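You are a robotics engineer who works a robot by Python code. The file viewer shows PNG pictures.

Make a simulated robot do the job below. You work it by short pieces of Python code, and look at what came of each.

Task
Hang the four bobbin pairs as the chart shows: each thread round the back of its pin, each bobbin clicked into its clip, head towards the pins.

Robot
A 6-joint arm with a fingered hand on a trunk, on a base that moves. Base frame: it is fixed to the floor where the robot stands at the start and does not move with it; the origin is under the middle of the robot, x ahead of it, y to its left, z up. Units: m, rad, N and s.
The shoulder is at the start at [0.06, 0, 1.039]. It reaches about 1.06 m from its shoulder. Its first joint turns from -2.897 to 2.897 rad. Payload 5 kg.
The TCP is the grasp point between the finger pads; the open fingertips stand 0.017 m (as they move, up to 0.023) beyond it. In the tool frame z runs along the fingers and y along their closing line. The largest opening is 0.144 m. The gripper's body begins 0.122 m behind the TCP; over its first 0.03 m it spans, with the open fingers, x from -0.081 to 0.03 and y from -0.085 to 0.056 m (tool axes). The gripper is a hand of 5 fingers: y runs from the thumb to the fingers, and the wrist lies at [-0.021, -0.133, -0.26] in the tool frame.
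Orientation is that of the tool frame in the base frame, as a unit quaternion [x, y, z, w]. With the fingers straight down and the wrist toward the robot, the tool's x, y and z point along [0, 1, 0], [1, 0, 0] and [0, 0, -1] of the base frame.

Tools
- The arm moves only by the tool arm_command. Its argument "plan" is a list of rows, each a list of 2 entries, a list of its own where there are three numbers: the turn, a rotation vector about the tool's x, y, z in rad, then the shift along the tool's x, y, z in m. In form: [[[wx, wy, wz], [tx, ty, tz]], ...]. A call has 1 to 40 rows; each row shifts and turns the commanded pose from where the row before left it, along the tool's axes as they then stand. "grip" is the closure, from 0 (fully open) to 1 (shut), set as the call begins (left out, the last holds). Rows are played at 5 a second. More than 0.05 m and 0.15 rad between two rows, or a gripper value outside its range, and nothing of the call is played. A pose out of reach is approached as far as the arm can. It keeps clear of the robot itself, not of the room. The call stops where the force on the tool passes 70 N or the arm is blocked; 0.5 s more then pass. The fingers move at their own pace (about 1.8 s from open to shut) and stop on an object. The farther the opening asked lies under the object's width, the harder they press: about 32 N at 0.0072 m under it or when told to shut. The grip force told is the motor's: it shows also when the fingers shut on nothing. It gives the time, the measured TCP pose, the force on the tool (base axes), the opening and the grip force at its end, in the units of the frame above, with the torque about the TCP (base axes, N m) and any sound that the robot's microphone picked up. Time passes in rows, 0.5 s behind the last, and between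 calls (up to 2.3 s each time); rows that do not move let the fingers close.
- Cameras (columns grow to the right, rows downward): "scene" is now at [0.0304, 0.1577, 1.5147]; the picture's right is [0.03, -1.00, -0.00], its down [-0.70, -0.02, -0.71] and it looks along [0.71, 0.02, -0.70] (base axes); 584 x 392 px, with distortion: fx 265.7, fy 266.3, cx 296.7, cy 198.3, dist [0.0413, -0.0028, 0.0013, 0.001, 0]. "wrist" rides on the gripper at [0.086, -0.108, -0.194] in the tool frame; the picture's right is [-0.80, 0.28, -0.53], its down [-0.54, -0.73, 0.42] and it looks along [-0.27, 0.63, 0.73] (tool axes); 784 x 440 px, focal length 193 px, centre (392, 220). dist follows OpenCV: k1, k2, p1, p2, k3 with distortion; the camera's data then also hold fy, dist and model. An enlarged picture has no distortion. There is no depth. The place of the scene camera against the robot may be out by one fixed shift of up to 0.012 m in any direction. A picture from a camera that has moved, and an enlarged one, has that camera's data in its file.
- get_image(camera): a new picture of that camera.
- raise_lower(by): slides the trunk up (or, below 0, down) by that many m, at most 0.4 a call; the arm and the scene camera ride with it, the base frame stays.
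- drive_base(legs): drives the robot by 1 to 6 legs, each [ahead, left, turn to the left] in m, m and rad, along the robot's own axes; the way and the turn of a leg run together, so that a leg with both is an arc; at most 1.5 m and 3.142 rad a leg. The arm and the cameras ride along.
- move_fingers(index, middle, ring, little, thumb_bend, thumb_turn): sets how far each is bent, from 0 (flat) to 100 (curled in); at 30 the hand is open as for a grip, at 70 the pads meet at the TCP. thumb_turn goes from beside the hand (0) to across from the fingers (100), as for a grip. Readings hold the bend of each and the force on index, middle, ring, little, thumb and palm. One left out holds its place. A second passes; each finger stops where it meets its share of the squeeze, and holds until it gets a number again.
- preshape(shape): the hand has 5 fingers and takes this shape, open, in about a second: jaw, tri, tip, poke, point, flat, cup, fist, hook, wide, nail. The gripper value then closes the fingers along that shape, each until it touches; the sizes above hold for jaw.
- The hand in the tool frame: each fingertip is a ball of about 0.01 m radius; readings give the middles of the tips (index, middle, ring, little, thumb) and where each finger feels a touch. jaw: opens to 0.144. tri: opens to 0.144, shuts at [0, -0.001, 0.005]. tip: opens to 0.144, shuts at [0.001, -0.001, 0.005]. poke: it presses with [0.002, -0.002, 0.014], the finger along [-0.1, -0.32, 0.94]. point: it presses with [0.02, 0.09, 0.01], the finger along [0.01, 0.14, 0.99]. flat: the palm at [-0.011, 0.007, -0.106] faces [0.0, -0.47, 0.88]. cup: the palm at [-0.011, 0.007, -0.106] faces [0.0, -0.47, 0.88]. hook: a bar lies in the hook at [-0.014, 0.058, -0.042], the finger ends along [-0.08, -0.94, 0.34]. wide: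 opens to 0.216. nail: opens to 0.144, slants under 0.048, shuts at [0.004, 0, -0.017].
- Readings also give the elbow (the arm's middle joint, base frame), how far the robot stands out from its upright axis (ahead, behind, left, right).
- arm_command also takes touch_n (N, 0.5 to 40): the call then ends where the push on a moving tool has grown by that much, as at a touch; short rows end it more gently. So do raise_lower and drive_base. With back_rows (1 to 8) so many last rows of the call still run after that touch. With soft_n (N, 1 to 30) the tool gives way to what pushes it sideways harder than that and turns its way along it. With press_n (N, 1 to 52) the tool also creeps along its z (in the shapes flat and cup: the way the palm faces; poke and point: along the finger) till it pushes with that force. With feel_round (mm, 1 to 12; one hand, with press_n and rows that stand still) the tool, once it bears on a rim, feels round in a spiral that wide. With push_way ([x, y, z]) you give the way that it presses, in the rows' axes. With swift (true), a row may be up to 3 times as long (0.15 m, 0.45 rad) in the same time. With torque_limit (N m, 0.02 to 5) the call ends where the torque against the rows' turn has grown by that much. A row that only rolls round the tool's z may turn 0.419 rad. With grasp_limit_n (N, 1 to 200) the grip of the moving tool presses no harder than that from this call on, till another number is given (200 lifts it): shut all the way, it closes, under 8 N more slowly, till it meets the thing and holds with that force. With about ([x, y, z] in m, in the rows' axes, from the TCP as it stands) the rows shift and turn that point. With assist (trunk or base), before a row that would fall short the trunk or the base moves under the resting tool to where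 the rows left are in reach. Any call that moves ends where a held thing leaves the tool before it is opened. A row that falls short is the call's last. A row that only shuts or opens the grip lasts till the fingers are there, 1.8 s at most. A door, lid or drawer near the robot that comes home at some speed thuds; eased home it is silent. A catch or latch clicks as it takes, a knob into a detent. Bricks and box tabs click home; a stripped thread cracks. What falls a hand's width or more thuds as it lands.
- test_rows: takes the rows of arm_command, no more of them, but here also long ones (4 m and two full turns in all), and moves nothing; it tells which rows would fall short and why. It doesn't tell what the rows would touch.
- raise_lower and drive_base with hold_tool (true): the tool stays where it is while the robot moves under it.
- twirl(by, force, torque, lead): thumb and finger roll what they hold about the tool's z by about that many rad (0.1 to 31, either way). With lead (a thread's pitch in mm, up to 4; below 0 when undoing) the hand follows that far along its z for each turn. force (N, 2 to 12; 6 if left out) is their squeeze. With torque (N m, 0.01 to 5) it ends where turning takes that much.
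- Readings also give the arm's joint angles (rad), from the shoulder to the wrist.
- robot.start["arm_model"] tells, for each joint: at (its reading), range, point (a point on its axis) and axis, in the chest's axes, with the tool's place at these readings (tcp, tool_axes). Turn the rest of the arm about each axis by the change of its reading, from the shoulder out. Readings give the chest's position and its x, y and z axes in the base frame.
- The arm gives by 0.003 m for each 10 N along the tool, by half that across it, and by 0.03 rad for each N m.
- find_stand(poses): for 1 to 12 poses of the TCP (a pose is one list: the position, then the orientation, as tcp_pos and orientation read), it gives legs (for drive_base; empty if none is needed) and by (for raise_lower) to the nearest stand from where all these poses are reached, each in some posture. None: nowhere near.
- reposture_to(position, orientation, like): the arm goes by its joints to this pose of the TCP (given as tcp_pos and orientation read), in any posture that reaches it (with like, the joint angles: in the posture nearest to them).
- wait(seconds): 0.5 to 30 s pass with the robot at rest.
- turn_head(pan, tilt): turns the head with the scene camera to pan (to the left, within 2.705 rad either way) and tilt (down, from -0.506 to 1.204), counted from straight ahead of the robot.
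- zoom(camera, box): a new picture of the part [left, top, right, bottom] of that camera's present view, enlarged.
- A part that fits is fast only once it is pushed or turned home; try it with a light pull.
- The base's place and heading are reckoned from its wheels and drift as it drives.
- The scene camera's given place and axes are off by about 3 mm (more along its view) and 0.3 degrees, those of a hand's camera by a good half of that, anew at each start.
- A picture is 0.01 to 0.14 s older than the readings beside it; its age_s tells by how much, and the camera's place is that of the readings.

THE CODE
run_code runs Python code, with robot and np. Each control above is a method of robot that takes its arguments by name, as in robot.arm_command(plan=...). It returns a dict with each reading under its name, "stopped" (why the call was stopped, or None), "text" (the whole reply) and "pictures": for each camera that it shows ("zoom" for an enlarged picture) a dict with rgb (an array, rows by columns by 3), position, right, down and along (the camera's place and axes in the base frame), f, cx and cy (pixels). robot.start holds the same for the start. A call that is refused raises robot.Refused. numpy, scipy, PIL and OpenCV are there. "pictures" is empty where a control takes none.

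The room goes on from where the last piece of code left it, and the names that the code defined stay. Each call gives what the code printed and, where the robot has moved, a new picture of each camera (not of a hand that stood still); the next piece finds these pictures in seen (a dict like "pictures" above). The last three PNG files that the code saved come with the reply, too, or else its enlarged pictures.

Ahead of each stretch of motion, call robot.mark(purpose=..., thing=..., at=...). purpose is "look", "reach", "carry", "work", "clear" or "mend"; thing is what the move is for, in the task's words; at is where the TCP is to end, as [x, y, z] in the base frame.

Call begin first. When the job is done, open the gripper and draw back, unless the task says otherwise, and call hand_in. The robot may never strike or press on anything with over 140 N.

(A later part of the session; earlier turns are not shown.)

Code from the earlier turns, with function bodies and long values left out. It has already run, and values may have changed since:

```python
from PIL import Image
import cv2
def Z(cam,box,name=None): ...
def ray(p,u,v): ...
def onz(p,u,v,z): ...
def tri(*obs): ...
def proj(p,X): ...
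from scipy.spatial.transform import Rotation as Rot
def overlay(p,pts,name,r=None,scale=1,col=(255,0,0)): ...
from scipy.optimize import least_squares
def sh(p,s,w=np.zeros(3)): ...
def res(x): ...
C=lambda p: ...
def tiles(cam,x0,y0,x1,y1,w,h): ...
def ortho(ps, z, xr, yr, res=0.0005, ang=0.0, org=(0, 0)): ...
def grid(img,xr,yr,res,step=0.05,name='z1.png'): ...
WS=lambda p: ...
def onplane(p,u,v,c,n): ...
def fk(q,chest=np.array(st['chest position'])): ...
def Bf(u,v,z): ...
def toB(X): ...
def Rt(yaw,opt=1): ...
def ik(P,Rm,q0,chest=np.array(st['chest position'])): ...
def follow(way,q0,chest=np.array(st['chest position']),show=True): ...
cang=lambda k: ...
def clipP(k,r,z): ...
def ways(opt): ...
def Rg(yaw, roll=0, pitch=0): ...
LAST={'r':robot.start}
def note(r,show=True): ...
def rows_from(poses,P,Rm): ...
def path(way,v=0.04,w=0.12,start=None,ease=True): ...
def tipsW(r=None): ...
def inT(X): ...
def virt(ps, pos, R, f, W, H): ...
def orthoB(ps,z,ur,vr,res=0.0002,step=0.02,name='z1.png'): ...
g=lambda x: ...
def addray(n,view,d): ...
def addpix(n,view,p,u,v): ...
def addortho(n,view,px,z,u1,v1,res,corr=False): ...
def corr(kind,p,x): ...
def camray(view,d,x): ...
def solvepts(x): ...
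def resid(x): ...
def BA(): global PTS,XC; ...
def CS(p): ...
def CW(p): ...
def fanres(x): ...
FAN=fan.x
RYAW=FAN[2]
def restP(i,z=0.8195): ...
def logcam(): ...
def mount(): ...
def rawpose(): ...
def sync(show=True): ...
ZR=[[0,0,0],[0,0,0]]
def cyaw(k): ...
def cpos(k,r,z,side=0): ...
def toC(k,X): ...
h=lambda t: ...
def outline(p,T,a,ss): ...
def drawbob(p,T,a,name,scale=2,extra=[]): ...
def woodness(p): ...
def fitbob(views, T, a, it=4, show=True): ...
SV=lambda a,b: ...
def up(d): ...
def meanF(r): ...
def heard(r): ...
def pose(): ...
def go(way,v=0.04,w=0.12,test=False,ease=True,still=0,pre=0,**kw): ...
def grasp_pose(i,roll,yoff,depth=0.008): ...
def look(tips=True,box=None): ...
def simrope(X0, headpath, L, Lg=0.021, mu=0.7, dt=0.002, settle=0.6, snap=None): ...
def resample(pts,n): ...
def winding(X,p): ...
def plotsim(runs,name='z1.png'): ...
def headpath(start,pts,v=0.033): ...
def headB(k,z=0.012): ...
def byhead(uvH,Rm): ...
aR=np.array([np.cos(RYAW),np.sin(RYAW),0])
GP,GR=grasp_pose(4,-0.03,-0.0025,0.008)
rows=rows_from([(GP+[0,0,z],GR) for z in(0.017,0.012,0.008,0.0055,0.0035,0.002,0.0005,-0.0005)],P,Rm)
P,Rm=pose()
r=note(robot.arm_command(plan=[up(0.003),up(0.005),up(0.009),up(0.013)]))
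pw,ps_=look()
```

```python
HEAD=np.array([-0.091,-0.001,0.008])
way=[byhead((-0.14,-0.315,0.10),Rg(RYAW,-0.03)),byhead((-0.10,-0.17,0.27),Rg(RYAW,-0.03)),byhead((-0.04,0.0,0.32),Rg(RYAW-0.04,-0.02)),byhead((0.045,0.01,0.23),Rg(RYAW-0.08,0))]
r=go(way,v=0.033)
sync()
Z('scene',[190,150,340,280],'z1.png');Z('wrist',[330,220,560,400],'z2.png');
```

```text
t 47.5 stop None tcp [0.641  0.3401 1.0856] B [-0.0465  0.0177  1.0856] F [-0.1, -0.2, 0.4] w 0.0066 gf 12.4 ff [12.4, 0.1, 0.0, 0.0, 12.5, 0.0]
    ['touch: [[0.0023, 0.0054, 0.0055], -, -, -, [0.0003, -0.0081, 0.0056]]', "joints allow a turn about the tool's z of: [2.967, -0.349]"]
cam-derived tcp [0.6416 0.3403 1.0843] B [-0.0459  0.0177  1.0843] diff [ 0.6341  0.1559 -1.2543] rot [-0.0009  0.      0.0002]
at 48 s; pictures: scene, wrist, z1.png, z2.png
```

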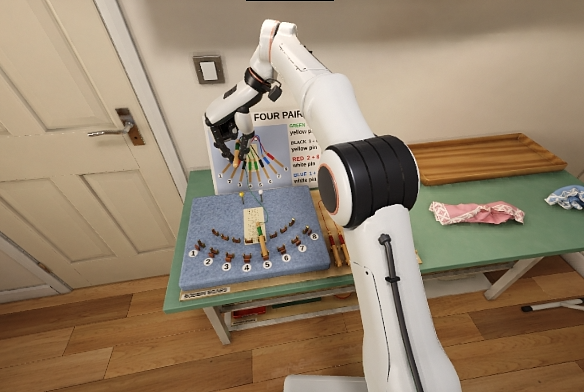

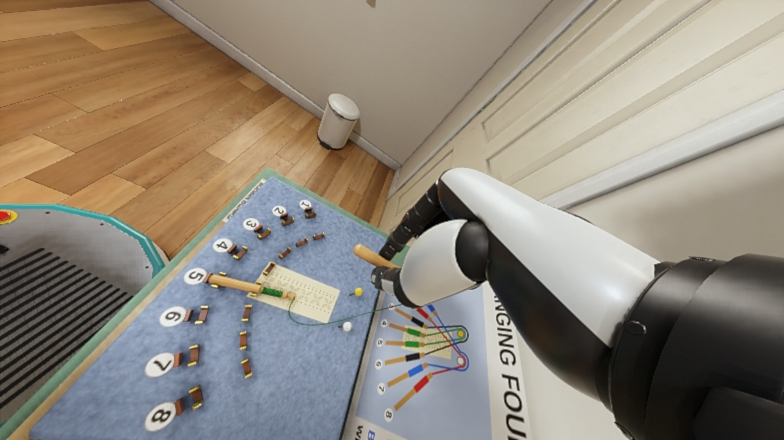

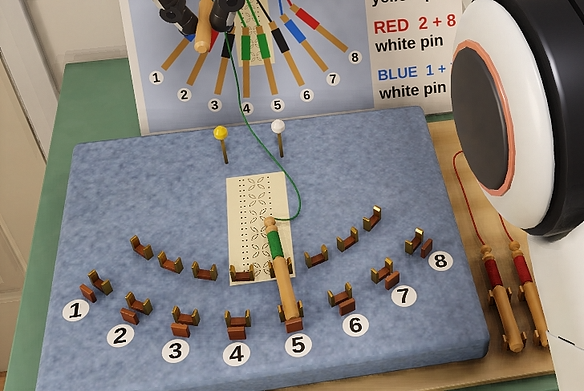

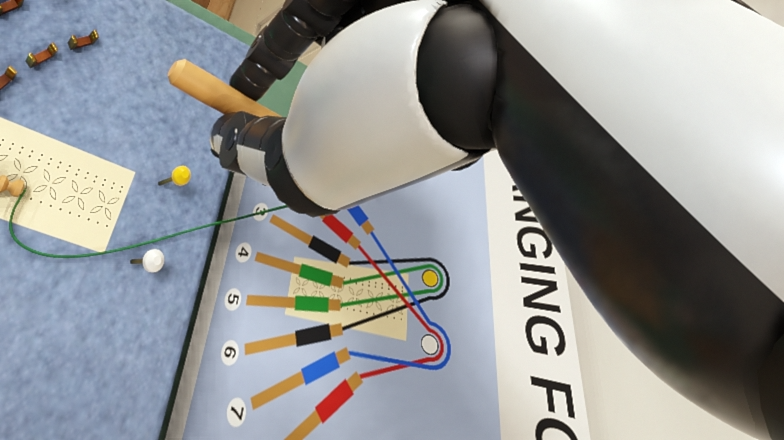

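```python
R4=Rg(cyaw(4),0)
way=[byhead((0.045,0.05,0.16),Rg(RYAW-0.12)),byhead((-0.015,0.105,0.115),Rg(RYAW-0.16)),byhead((-0.088,0.095,0.085),Rg(RYAW-0.15)),byhead((-0.106,0.04,0.06),R4),(cpos(4,0.1945,0.894,0.001),R4)]
r=go(way,v=0.025)
pw,ps_=look();Z('scene',[190,170,330,280],'z3.png')
def measure(pw,ps_,k=None,guess=(0.040,-0.001,0.008)):
    P,Rm=pose();T=P+Rm@np.array(guess)
    Tb,ab=fitbob([(CS(ps_),SV(0.005,0.024)+SV(0.056,0.07),SV(0.005,0.024)+SV(0.056,0.07)),(CW(pw),SV(0.005,0.028)+SV(0.05,0.06),SV(0.005,0.028))],T,-Rm[:,0])
    print('tail in tool',inT(Tb),'axis in tool',Rm.T@ab)
    if k: print('rear',toC(k,Tb+ab*0.012),'front',toC(k,Tb+ab*0.066))
    return Tb,ab
def clipmarks(k):
    return [cpos(k,rr,0.867,sd) for rr in(0.2245,0.1703) for sd in(-0.0102,0.0102)]+[cpos(k,0.2402,0.864),cpos(k,0.2578,0.8475)]
Tb,ab=measure(pw,ps_,4)
drawbob(CW(pw),Tb,ab,'z1.png',2,clipmarks(4)+clipmarks(3));drawbob(CS(ps_),Tb,ab,'z2.png',2,clipmarks(4)+clipmarks(3));
```

```text
t 51.5 stop None tcp [0.4995 0.3161 0.8934] B [-0.19    0.0201  0.8934] F [-0.5, 0.4, -0.2] w 0.0066 gf 12.6 ff [12.4, 0.0, 0.0, 0.0, 12.5, 0.0]
    ['touch: [[0.0013, 0.0056, 0.0063], -, -, -, [0.0014, -0.0081, 0.0056]]', "joints allow a turn about the tool's z of: [0.698, -1.047]"]
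cam-derived tcp [0.4992 0.3166 0.893 ] B [-0.1902  0.0207  0.893 ] diff [-0.2654  0.5224 -0.4082] rot [-0.0014  0.0009  0.0001]
fit n 65 median res mm 0.17185676777590397
tail in tool [0.04   0.0017 0.0139] axis in tool [-0.9998  0.017   0.0141]
rear [0.2212 0.004  0.8792] front [0.1672 0.0046 0.8783]
at 52 s; pictures: scene, wrist, z3.png, z1.png, z2.png
```

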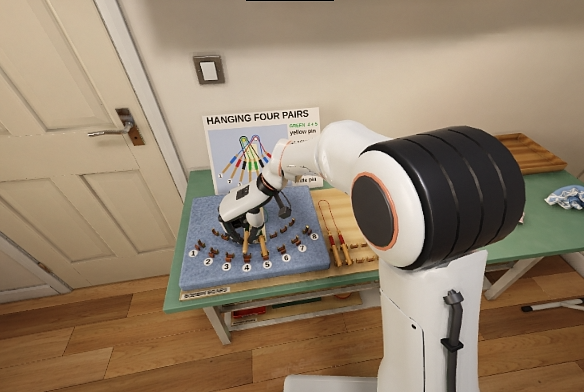

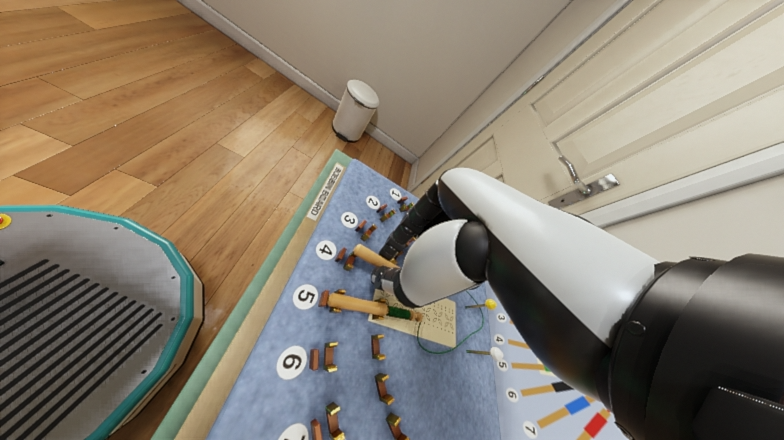

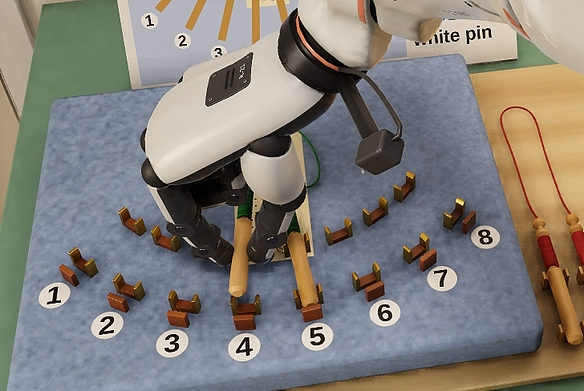

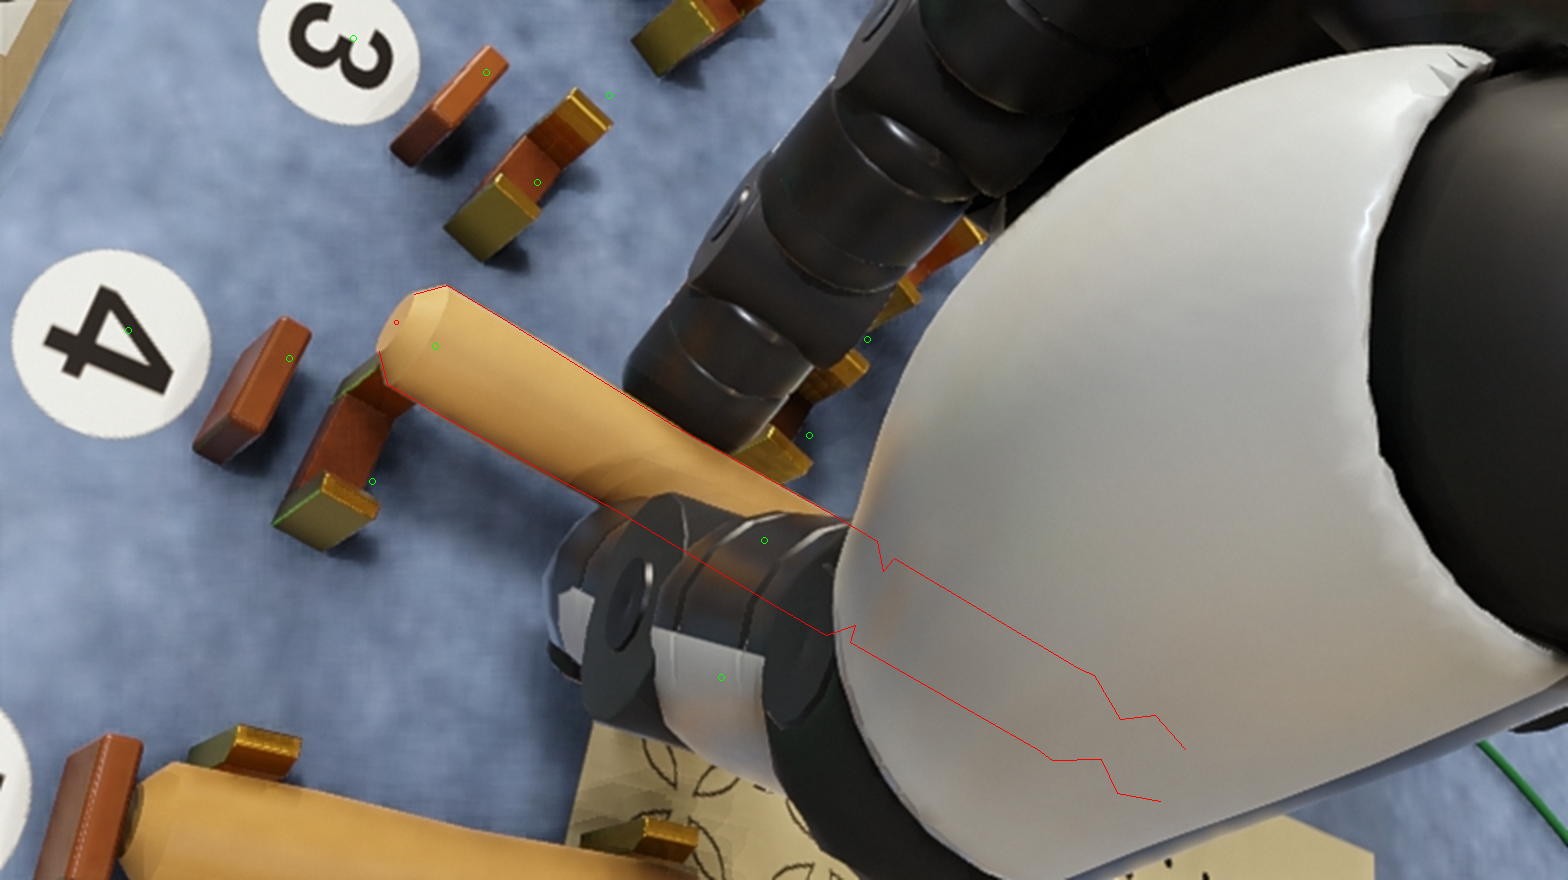

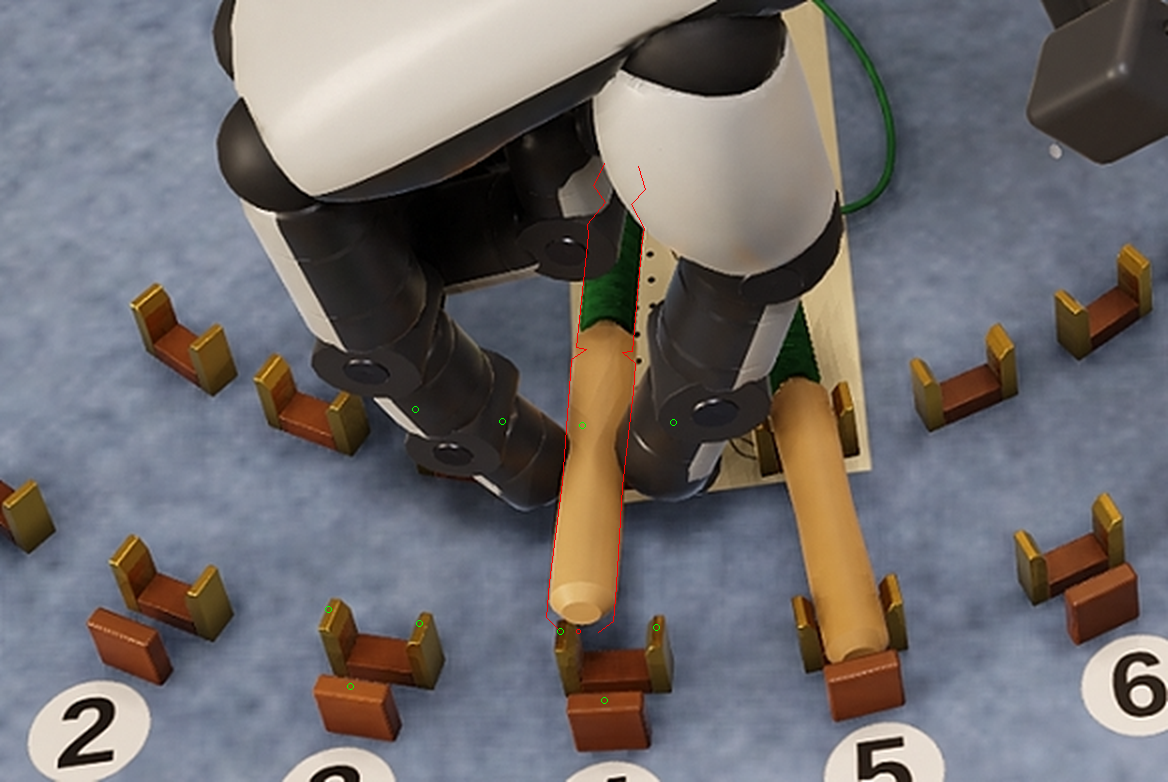

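```python
from scipy import ndimage as ndi
LAB={k:cpos(k,FAN[3],0.8475) for k in range(1,9)}
def findlabel(cam,base,k,cf):
    b=cf(base);u,v=proj(b,LAB[k]);H,W=base['rgb'].shape[:2];hw=32 if cam=='wrist' else 16
    if not(8<u<W-8 and 8<v<H-8): return None
    u0=int(np.clip(u-hw,0,W-2*hw));v0=int(np.clip(v-hw,0,H-2*hw));p=cf(Z(cam,[u0,v0,u0+2*hw,v0+2*hw]));R_=0.022;res_=0.0002
    im=ortho([p],0.8475,(-R_,R_),(-R_,R_),res_,0,LAB[k][:2]).astype(float)
    g=im[...,0];hi=np.percentile(g[60:160,60:160],75);lo=np.median(g)
    if hi-lo<25: return None
    m=ndi.binary_fill_holes(g>(hi+lo)/2);lb,n=ndi.label(m);c=lb[110,110]
    if c==0: return None
    cs=max(cv2.findContours((lb==c).astype(np.uint8),cv2.RETR_EXTERNAL,cv2.CHAIN_APPROX_NONE)[0],key=len)[:,0].astype(float)
    o=least_squares(lambda x:np.linalg.norm(cs-x[:2],axis=1)-x[2],[110,110,63],loss='cauchy',f_scale=1.0)
    if np.mean(abs(o.fun)<2)<0.65 or not 58<o.x[2]<68: return None
    return LAB[k]+np.array([R_-o.x[1]*res_,R_-o.x[0]*res_,0])
def register(cam,show=True):
    cf=CW if cam=='wrist' else CS;base=robot.get_image(camera=cam)['pictures'][cam];o=cf(base)['position'];ob={}
    for k in range(1,9):
        X=findlabel(cam,base,k,cf)
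        if X is not None: ob[k]=(X-o)/np.linalg.norm(X-o)
    f=lambda x:np.r_[np.concatenate([np.cross(Rot.from_rotvec(x[3:]).apply(d),LAB[k]-o-x[:3])/0.0002 for k,d in ob.items()]),x[:3]/0.002,x[3:]/0.003]
    q=least_squares(f,np.zeros(6),x_scale=0.002);x=q.x
    if show: print(cam,'labels',list(ob),'shift mm',x[:3]*1000,'rot',x[3:],'max res mm %.2f'%(abs(q.fun[:-6]).max()*0.2))
    return lambda p:sh(cf(p),x[:3],x[3:])
def fitbob2(views,T,a,tailviews):
    return fitbob(views,T,a)
def measure(k,guess=(0.040,-0.001,0.009),draw=True):
    pw,ps_=look();fw=register('wrist');fs=register('scene');pw,ps_=fw(pw),fs(ps_)
    # tool pose as the registered hand camera gives it
    raw=Z('wrist',[345,215,445,305]);c0=CW(raw);P,Rm=LAST['pose'][:2];dR=np.stack([pw[n] for n in('right','down','along')],1)@np.linalg.inv(np.stack([c0[n] for n in('right','down','along')],1))
    P=pw['position']+dR@(P-c0['position']);Rm=Rot.from_matrix(dR@Rm).as_matrix();T=P+Rm@np.array(guess)
    Tb,ab=fitbob([(ps_,SV(0.005,0.024)+SV(0.056,0.07),SV(0.005,0.024)+SV(0.056,0.07)),(pw,SV(0.005,0.028)+SV(0.05,0.06),SV(0.005,0.028))],T,-Rm[:,0])
    print('tcp',toC(k,P),'tail in tool',Rm.T@(Tb-P),'axis in tool',Rm.T@ab)
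    print('tail',toC(k,Tb),'rear',toC(k,Tb+ab*0.012),'front',toC(k,Tb+ab*0.066))
    if draw: drawbob(pw,Tb,ab,'z1.png',2,clipmarks(k));drawbob(ps_,Tb,ab,'z2.png',2,clipmarks(k))
    return Tb,ab,P,Rm
Tb,ab,Pr,Rr=measure(4)
Z('wrist',[410,275,520,370],'z3.png');
```

```text
cam-derived tcp [0.4992 0.3166 0.893 ] B [-0.1902  0.0207  0.893 ] diff [-0.2654  0.5224 -0.4082] rot [-0.0014  0.0009  0.0001]
wrist labels [1, 2, 3, 4, 5, 6] shift mm [0.6685 1.9111 1.133 ] rot [-0.0003 -0.     -0.001 ] max res mm 0.08
scene labels [1, 2, 3, 4, 5, 6, 7, 8] shift mm [ 0.6127  0.4337 -0.0935] rot [ 0.      0.0006 -0.0008] max res mm 0.11
fit n 65 median res mm 0.11317053696873068
tcp [0.1924 0.0039 0.8941] tail in tool [ 0.04   -0.0015  0.0082] axis in tool [-0.9998  0.0153  0.0119]
tail [0.2324 0.0026 0.886 ] rear [0.2204 0.0027 0.8858] front [0.1664 0.0033 0.885 ]
at 52 s; pictures: z1.png, z2.png, z3.png
```

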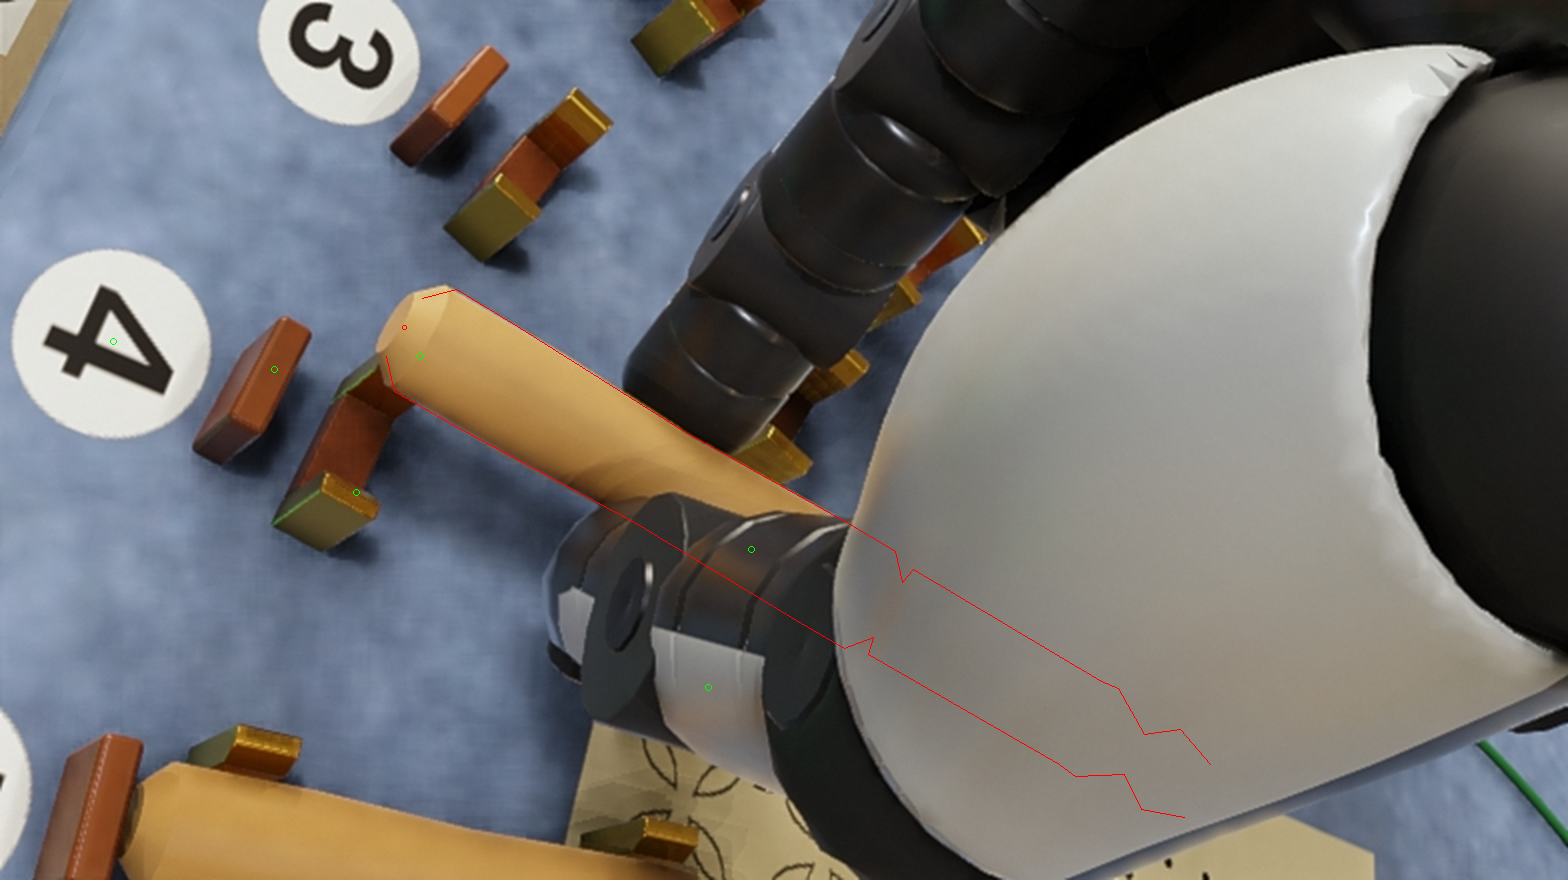

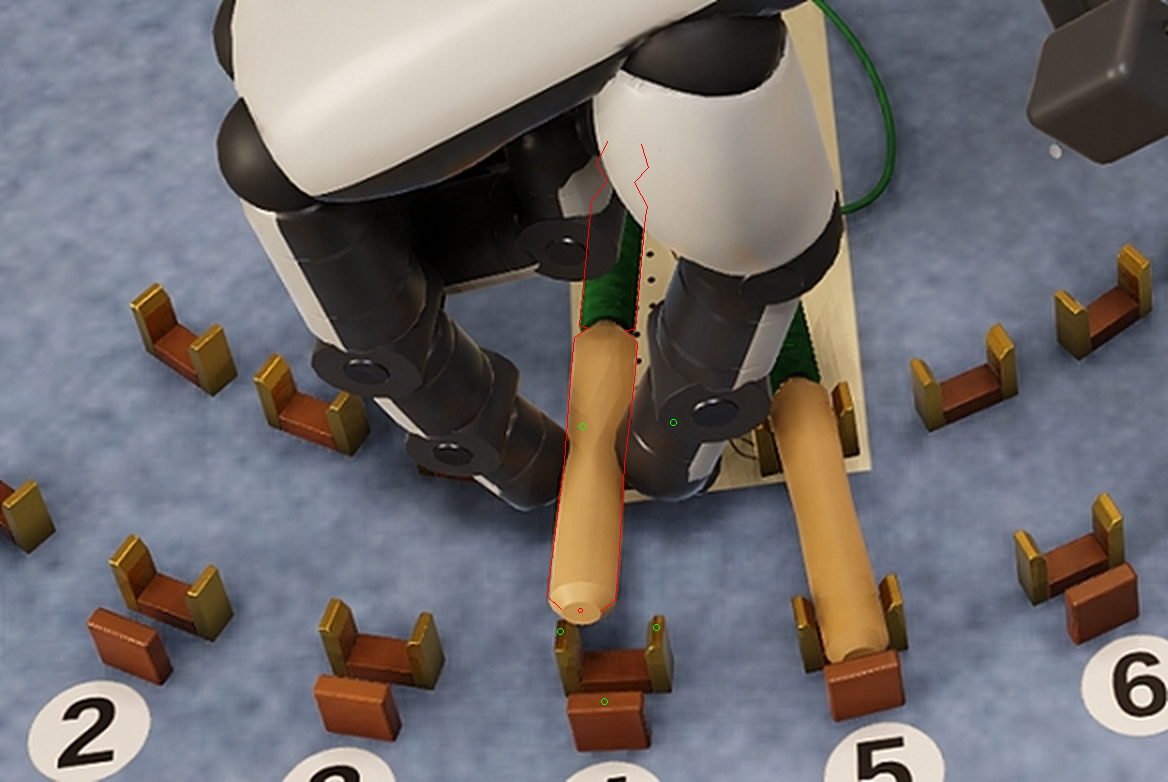

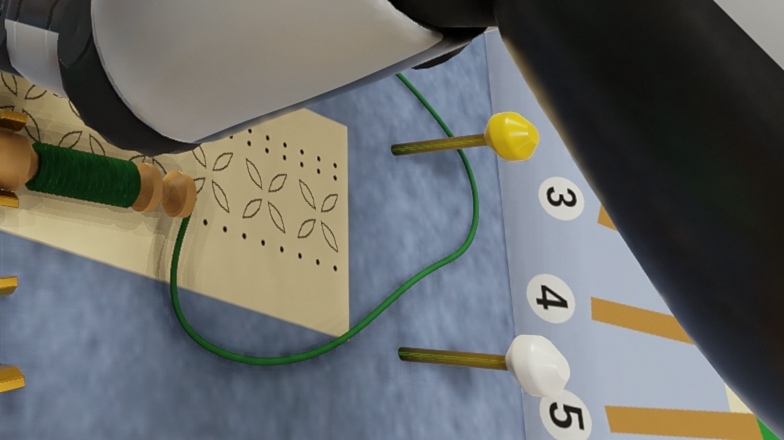

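```python
def insert(k,Tb,ab,Pr,Rr,tailfix=0.0,press=0.0045,touch=11):
    y=cyaw(k);a=np.array([np.cos(y),np.sin(y),0])
    dR=Rot.align_vectors([a],[ab])[0].as_matrix()
    M=Tb+ab*(0.039-tailfix);goal=cpos(k,0.2355-0.039,0.8595,-0.0004)
    R1=dR@Rr;P1=goal+dR@(Pr-M);H=Pr[2]-P1[2]
    print('correction mm',(P1-Pr)*1000,'turn',Rot.from_matrix(dR).as_rotvec())
    zs=list(np.linspace(H,0.003,max(2,int(np.ceil((H-0.003)/0.0042)))+1)[1:])+list(np.arange(0.001,-press,-0.002))+[-press]
    ps=[]
    for i,z in enumerate(zs):
        t=min(1,(i+1)/2);ps.append((np.r_[Pr[:2]+(P1-Pr)[:2]*t,P1[2]+z],Rot.from_rotvec(Rot.from_matrix(dR).as_rotvec()*t).as_matrix()@Rr))
    rows=rows_from(ps,Pr,Rr)+[ZR]*3
    t=robot.test_rows(plan=rows)['text'];assert t.startswith('every row is in reach'),t
    robot.mark(purpose='work',thing='bobbin into clip %d'%k,at=P1.tolist())
    return note(robot.arm_command(plan=rows,touch_n=touch))
r=insert(4,Tb,ab,Pr,Rr,tailfix=0.0013)
pw,ps_=look();Image.fromarray(pw['rgb']).save('z1.png');Image.fromarray(ps_['rgb']).save('z2.png')
```

```text
correction mm [ -1.663   -3.5256 -25.9153] turn [ 0.0011 -0.0145 -0.0102]
t 54.3 stop None tcp [0.4966 0.3121 0.8678] B [-0.1936  0.0167  0.8678] F [-2.7, 1.7, 9.3] w 0.0067 gf 12.0 ff [17.0, 0.0, 0.0, 0.1, 12.5, 0.1]
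    ['mean force: [-2.59, 2.51, 9.62]', 'touch: [[0.0026, 0.0077, 0.0082], -, -, -, [0.0009, -0.0071, 0.0033]]', "joints allow a turn about the tool's z of: [0.698, -1.047]", 'heard: snap']
cam-derived tcp [0.4974 0.314  0.8678] B [-0.1925  0.0184  0.8678] diff [ 0.7652  1.8932 -0.0167] rot [ 0.0009  0.0002 -0.0004]
at 54 s; pictures: scene, wrist, z1.png, z2.png
```

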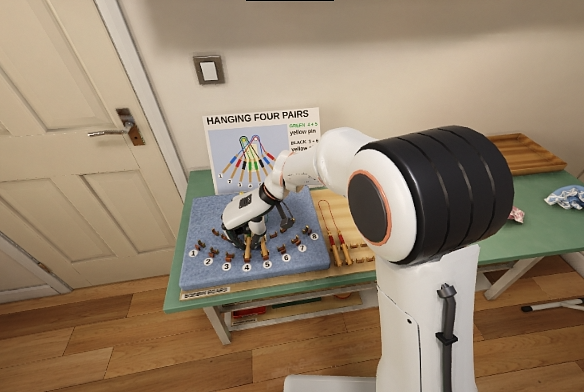

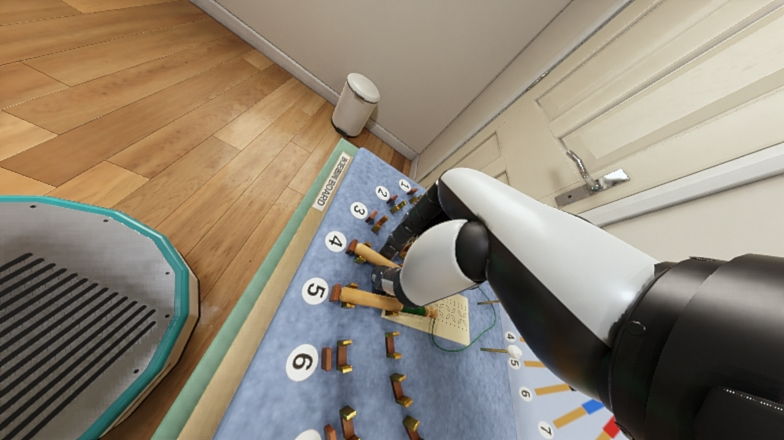

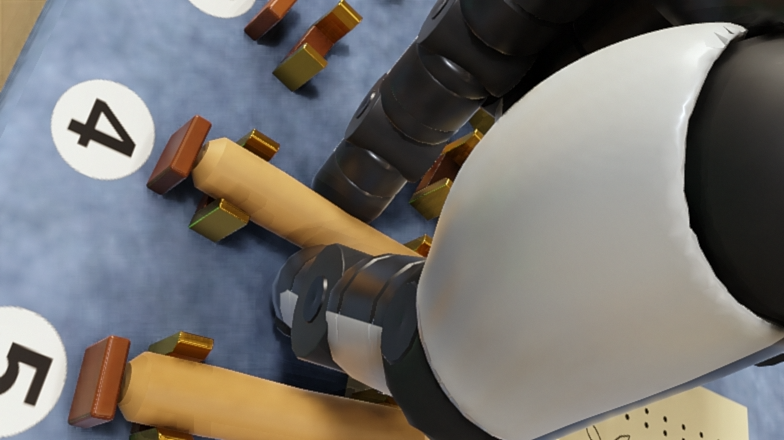

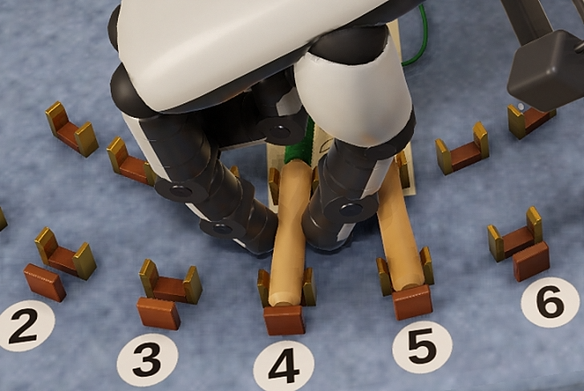

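```python
def step(d): return [[0,0,0],(pose()[1].T@np.array(d)).tolist()]
def pulltest(k,target=-0.9):
    robot.mark(purpose='work',thing='light pull on the bobbin in clip %d'%k,at=pose()[0].tolist())
    f=meanF(LAST['r']);f=np.array(LAST['r']['force']) if f is None else f
    d=np.array([f[0]/4000,f[1]/4000,(f[2]-1.0)/2100]);n=max(2,int(np.ceil(d[2]/0.001)))
    r=note(robot.arm_command(plan=[step(d/n)]*n+[ZR]*3));f=meanF(r)
    if heard(r) or f[2]<target+0.3: return r
    d=np.array([0,0,min(0.0025,(f[2]-target)/1400)]);n=max(2,int(np.ceil(d[2]/0.0006)))
    return note(robot.arm_command(plan=[step(d/n)]*n+[ZR]*4))
r=pulltest(4)
pw=sync();Image.fromarray(pw['rgb']).save('z1.png')
```

```text
t 56.0 stop None tcp [0.4964 0.312  0.8683] B [-0.1938  0.0166  0.8683] F [0.8, 2.4, 0.3] w 0.0066 gf 11.8 ff [13.3, 0.1, 0.0, 0.0, 11.6, 0.1]
    ['mean force: [0.04, 2.83, 0.74]', 'touch: [[0.0017, 0.0062, 0.0064], -, -, -, [0.0012, -0.0065, 0.0038]]', "joints allow a turn about the tool's z of: [0.698, -1.047]"]
t 57.3 stop None tcp [0.4964 0.312  0.8683] B [-0.1938  0.0166  0.8683] F [1.0, 2.0, 0.6] w 0.0066 gf 12.0 ff [13.1, 0.1, 0.0, 0.1, 11.8, 0.0]
    ['mean force: [0.56, 1.8, 0.42]', 'touch: [[0.0017, 0.006, 0.0054], -, -, -, [0.0009, -0.0068, 0.004]]', "joints allow a turn about the tool's z of: [0.698, -1.047]"]
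cam-derived tcp [0.4974 0.3132 0.8675] B [-0.1927  0.0177  0.8675] diff [ 0.9735  1.2396 -0.8319] rot [ 0.0014 -0.0014 -0.0015]
at 57 s; pictures: scene, wrist, z1.png
```

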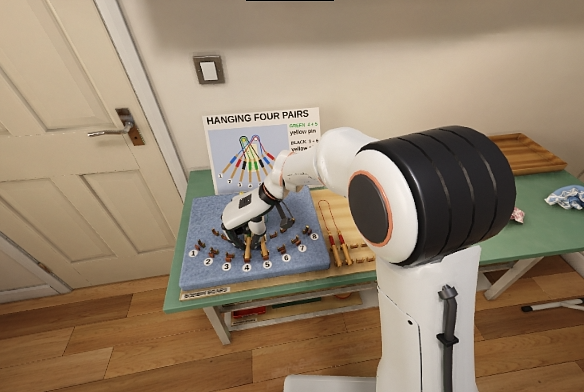

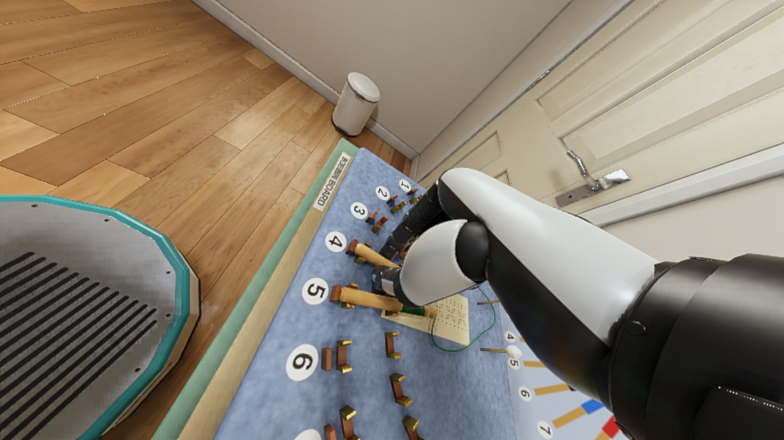

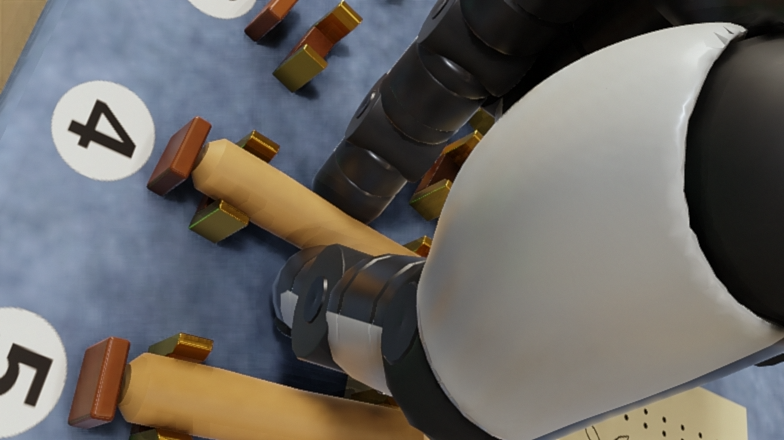

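```python
r=note(robot.arm_command(plan=[up(0.0006)]*2+[ZR]*4))
pw=sync();Image.fromarray(pw['rgb']).save('z1.png')
```

```text
t 58.6 stop None tcp [0.4967 0.3119 0.8697] B [-0.1936  0.0165  0.8697] F [-0.4, 1.3, -0.4] w 0.0066 gf 12.2 ff [13.3, 0.0, 0.0, 0.0, 11.7, 0.0]
    ['mean force: [0.0, 1.68, -0.18]', 'touch: [[0.0025, 0.0057, 0.0059], -, -, -, [0.0011, -0.0075, 0.0045]]', "joints allow a turn about the tool's z of: [0.698, -1.047]", 'heard: pop']
cam-derived tcp [0.4963 0.3113 0.8699] B [-0.1941  0.0159  0.8699] diff [-0.4417 -0.6447  0.2313] rot [ 0.003   0.0002 -0.002 ]
at 59 s; pictures: scene, wrist, z1.png
```

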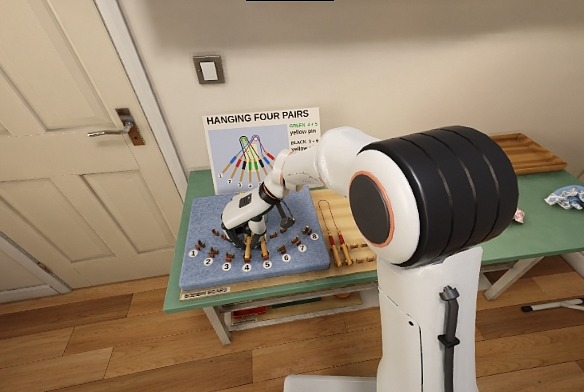

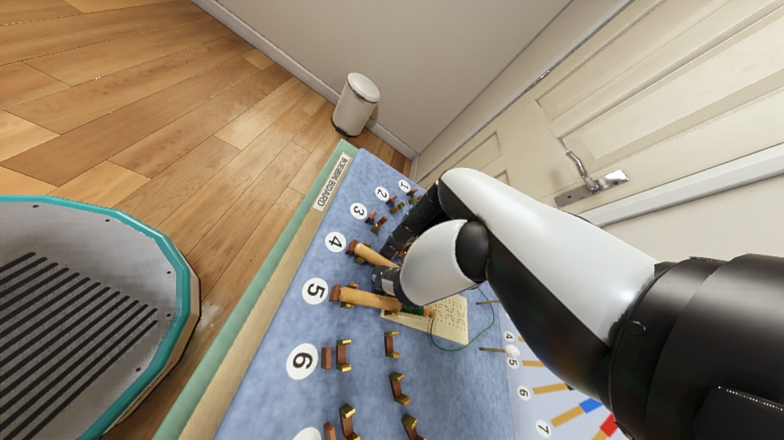

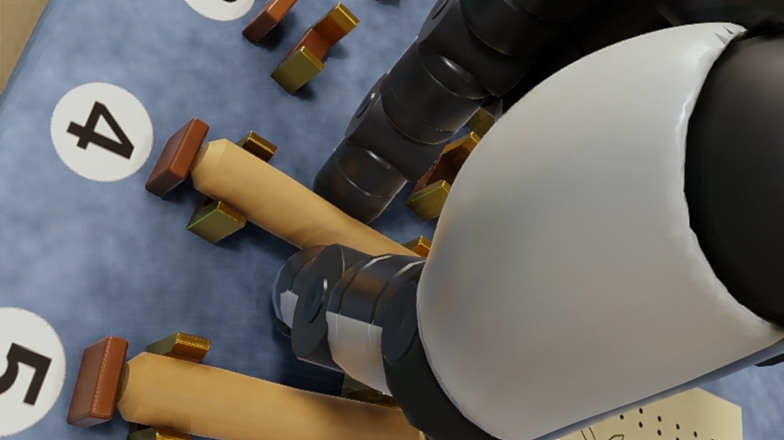

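```python
fw=register('wrist');fs=register('scene')
qa=fw(Z('wrist',[320,265,450,338]));qb=fs(Z('scene',[250,218,310,270]))
y=cyaw(5);a5=np.array([np.cos(y),np.sin(y),0])
T5,A5=fitbob([(qa,SV(0.02,0.05),SV(0.02,0.055)),(qb,SV(0.02,0.035),SV(0.02,0.055))],cpos(5,0.2365,0.8595),a5)
print(toC(5,T5),toC(5,T5+A5*0.012),toC(5,T5+A5*0.066))
def floor(k,z): return [cpos(k,rr+dr,z,sd) for rr in(0.2245,0.1703) for dr in(-0.004,0.004) for sd in(-0.0078,0.0078)]
drawbob(qa,T5,A5,'z1.png',2,floor(6,0.8525));drawbob(qb,T5,A5,'z2.png',2,floor(6,0.8525)+floor(7,0.8525))
qc=fw(Z('wrist',[305,325,425,400]));drawbob(qc,T5,A5,'z3.png',2,floor(6,0.8525)+floor(6,0.8475));
```

```text
wrist labels [1, 2, 3, 4, 5, 6] shift mm [1.1191 3.0819 0.4561] rot [-0.0018  0.0001 -0.0001] max res mm 0.11
scene labels [1, 2, 3, 4, 5, 6, 7, 8] shift mm [ 0.5465  0.4951 -0.0046] rot [ 0.0001  0.0005 -0.0008] max res mm 0.10
fit n 59 median res mm 0.10128567231172894
[ 0.2365 -0.0001  0.8602] [ 0.2245 -0.0001  0.8601] [0.1705 0.0001 0.8597]
at 59 s; pictures: z1.png, z2.png, z3.png
```

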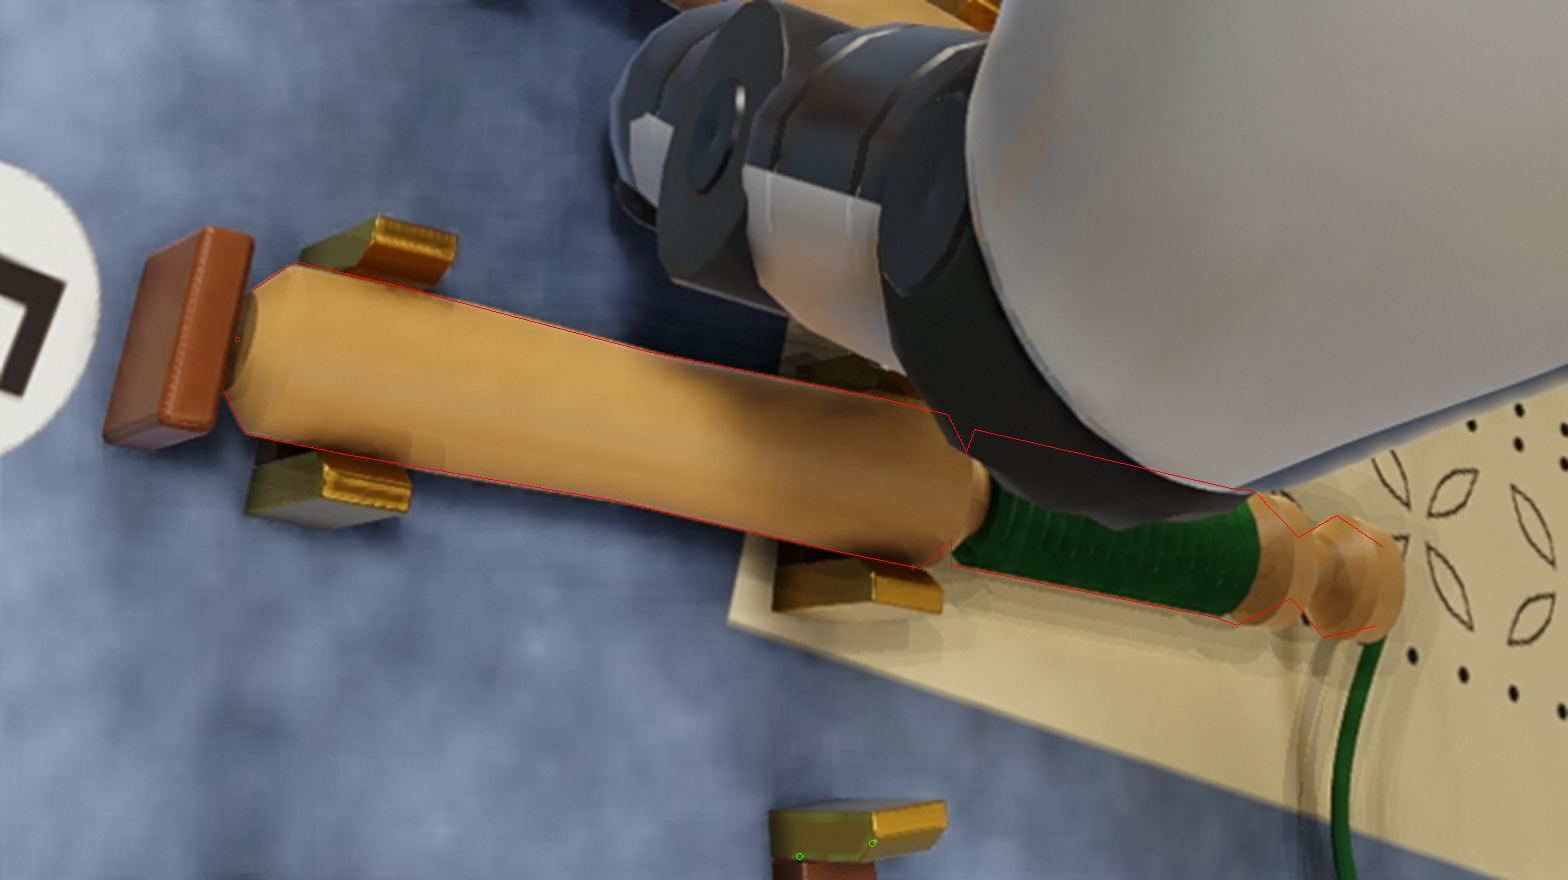

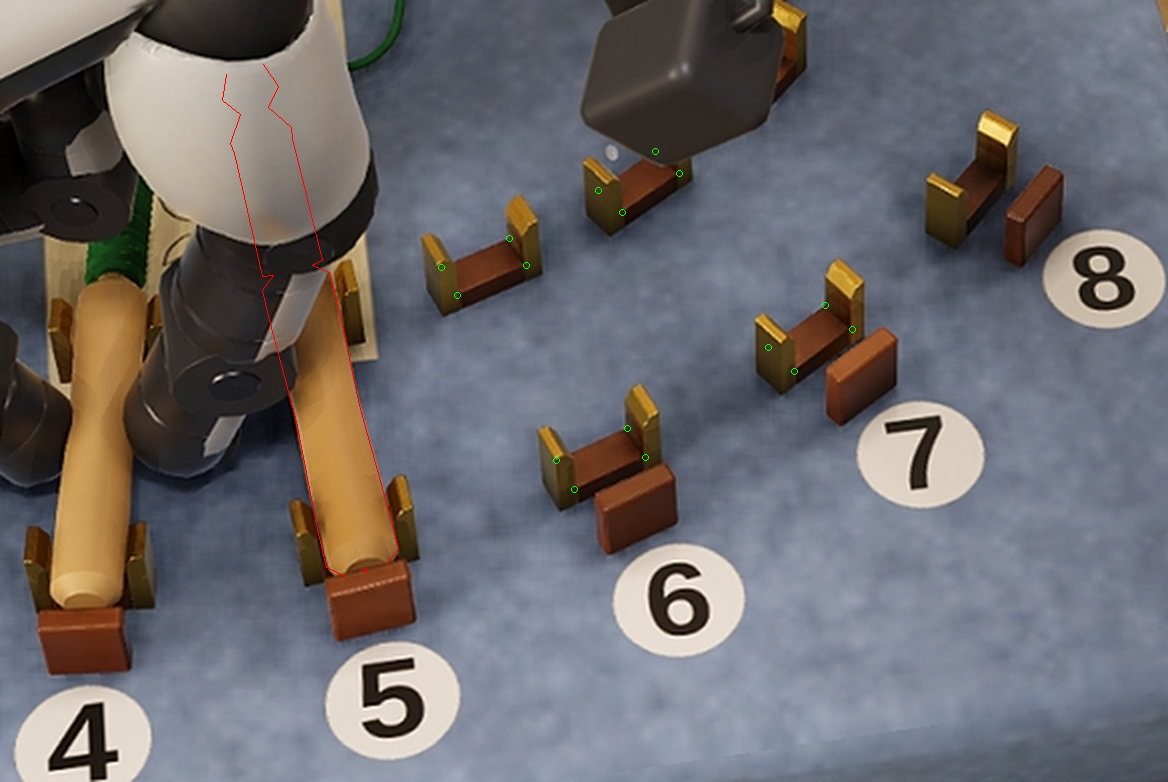

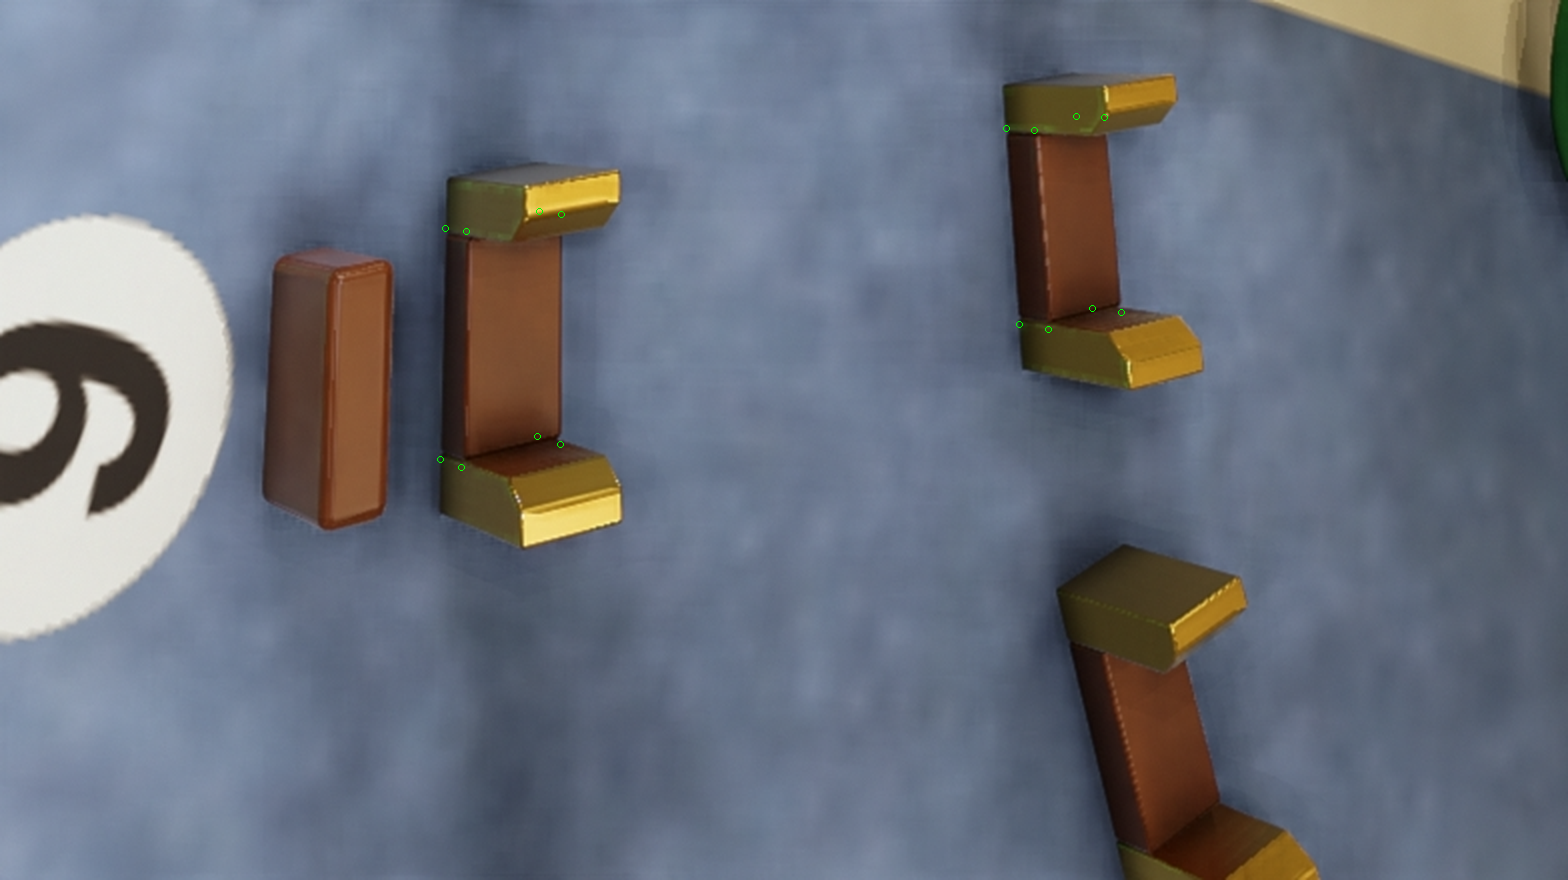

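```python
Tb,ab,Pr,Rr=measure(4,guess=(0.0413,-0.0015,0.008),draw=False)
y=cyaw(4);l4=np.array([-np.sin(y),np.cos(y),0]);side=-toC(4,Tb+ab*0.039)[1]+0.0006;print('side',side)
robot.mark(purpose='mend',thing='green bobbin into clip 4 again',at=(Pr-[0,0,0.002]).tolist())
rows=[up(0.007),step(l4*side+[0,0,0.007])]+[up(-0.004)]*3+[up(-0.003),up(-0.002),up(-0.002),up(-0.0007),ZR,ZR,ZR]
r=note(robot.arm_command(plan=rows))
pw=sync();Image.fromarray(pw['rgb']).save('z1.png')
```

```text
cam-derived tcp [0.4963 0.3113 0.8699] B [-0.1941  0.0159  0.8699] diff [-0.4417 -0.6447  0.2313] rot [ 0.003   0.0002 -0.002 ]
wrist labels [1, 2, 3, 4, 5, 6] shift mm [1.1199 3.0881 0.4586] rot [-0.0018  0.0001 -0.0001] max res mm 0.11
scene labels [1, 2, 3, 4, 5, 6, 7, 8] shift mm [ 0.5532  0.4897 -0.0043] rot [ 0.0001  0.0005 -0.0008] max res mm 0.11
fit n 65 median res mm 0.12914762083996836
tcp [ 0.1953 -0.0003  0.8702] tail in tool [ 0.0413 -0.0001  0.008 ] axis in tool [-0.9999  0.0069  0.0125]
tail [ 0.2365 -0.      0.8616] rear [ 0.2245 -0.0001  0.8616] front [ 0.1705 -0.0003  0.8618]
side 0.0007639342625488133
t 61.1 stop None tcp [0.4977 0.3122 0.868 ] B [-0.1925  0.0166  0.868 ] F [-0.6, -0.6, 7.0] w 0.0071 gf 12.5 ff [13.4, 0.0, 0.0, 0.1, 14.0, 0.1]
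    ['mean force: [0.47, -0.69, 6.66]', 'touch: [[0.0019, 0.006, 0.006], -, -, -, [0.0008, -0.0081, 0.004]]', "joints allow a turn about the tool's z of: [0.698, -1.047]", 'heard: snap']
cam-derived tcp [0.4975 0.3128 0.8666] B [-0.1927  0.0172  0.8666] diff [-0.237   0.6001 -1.4338] rot [ 0.0017  0.002  -0.0008]
at 61 s; pictures: scene, wrist, z1.png
```

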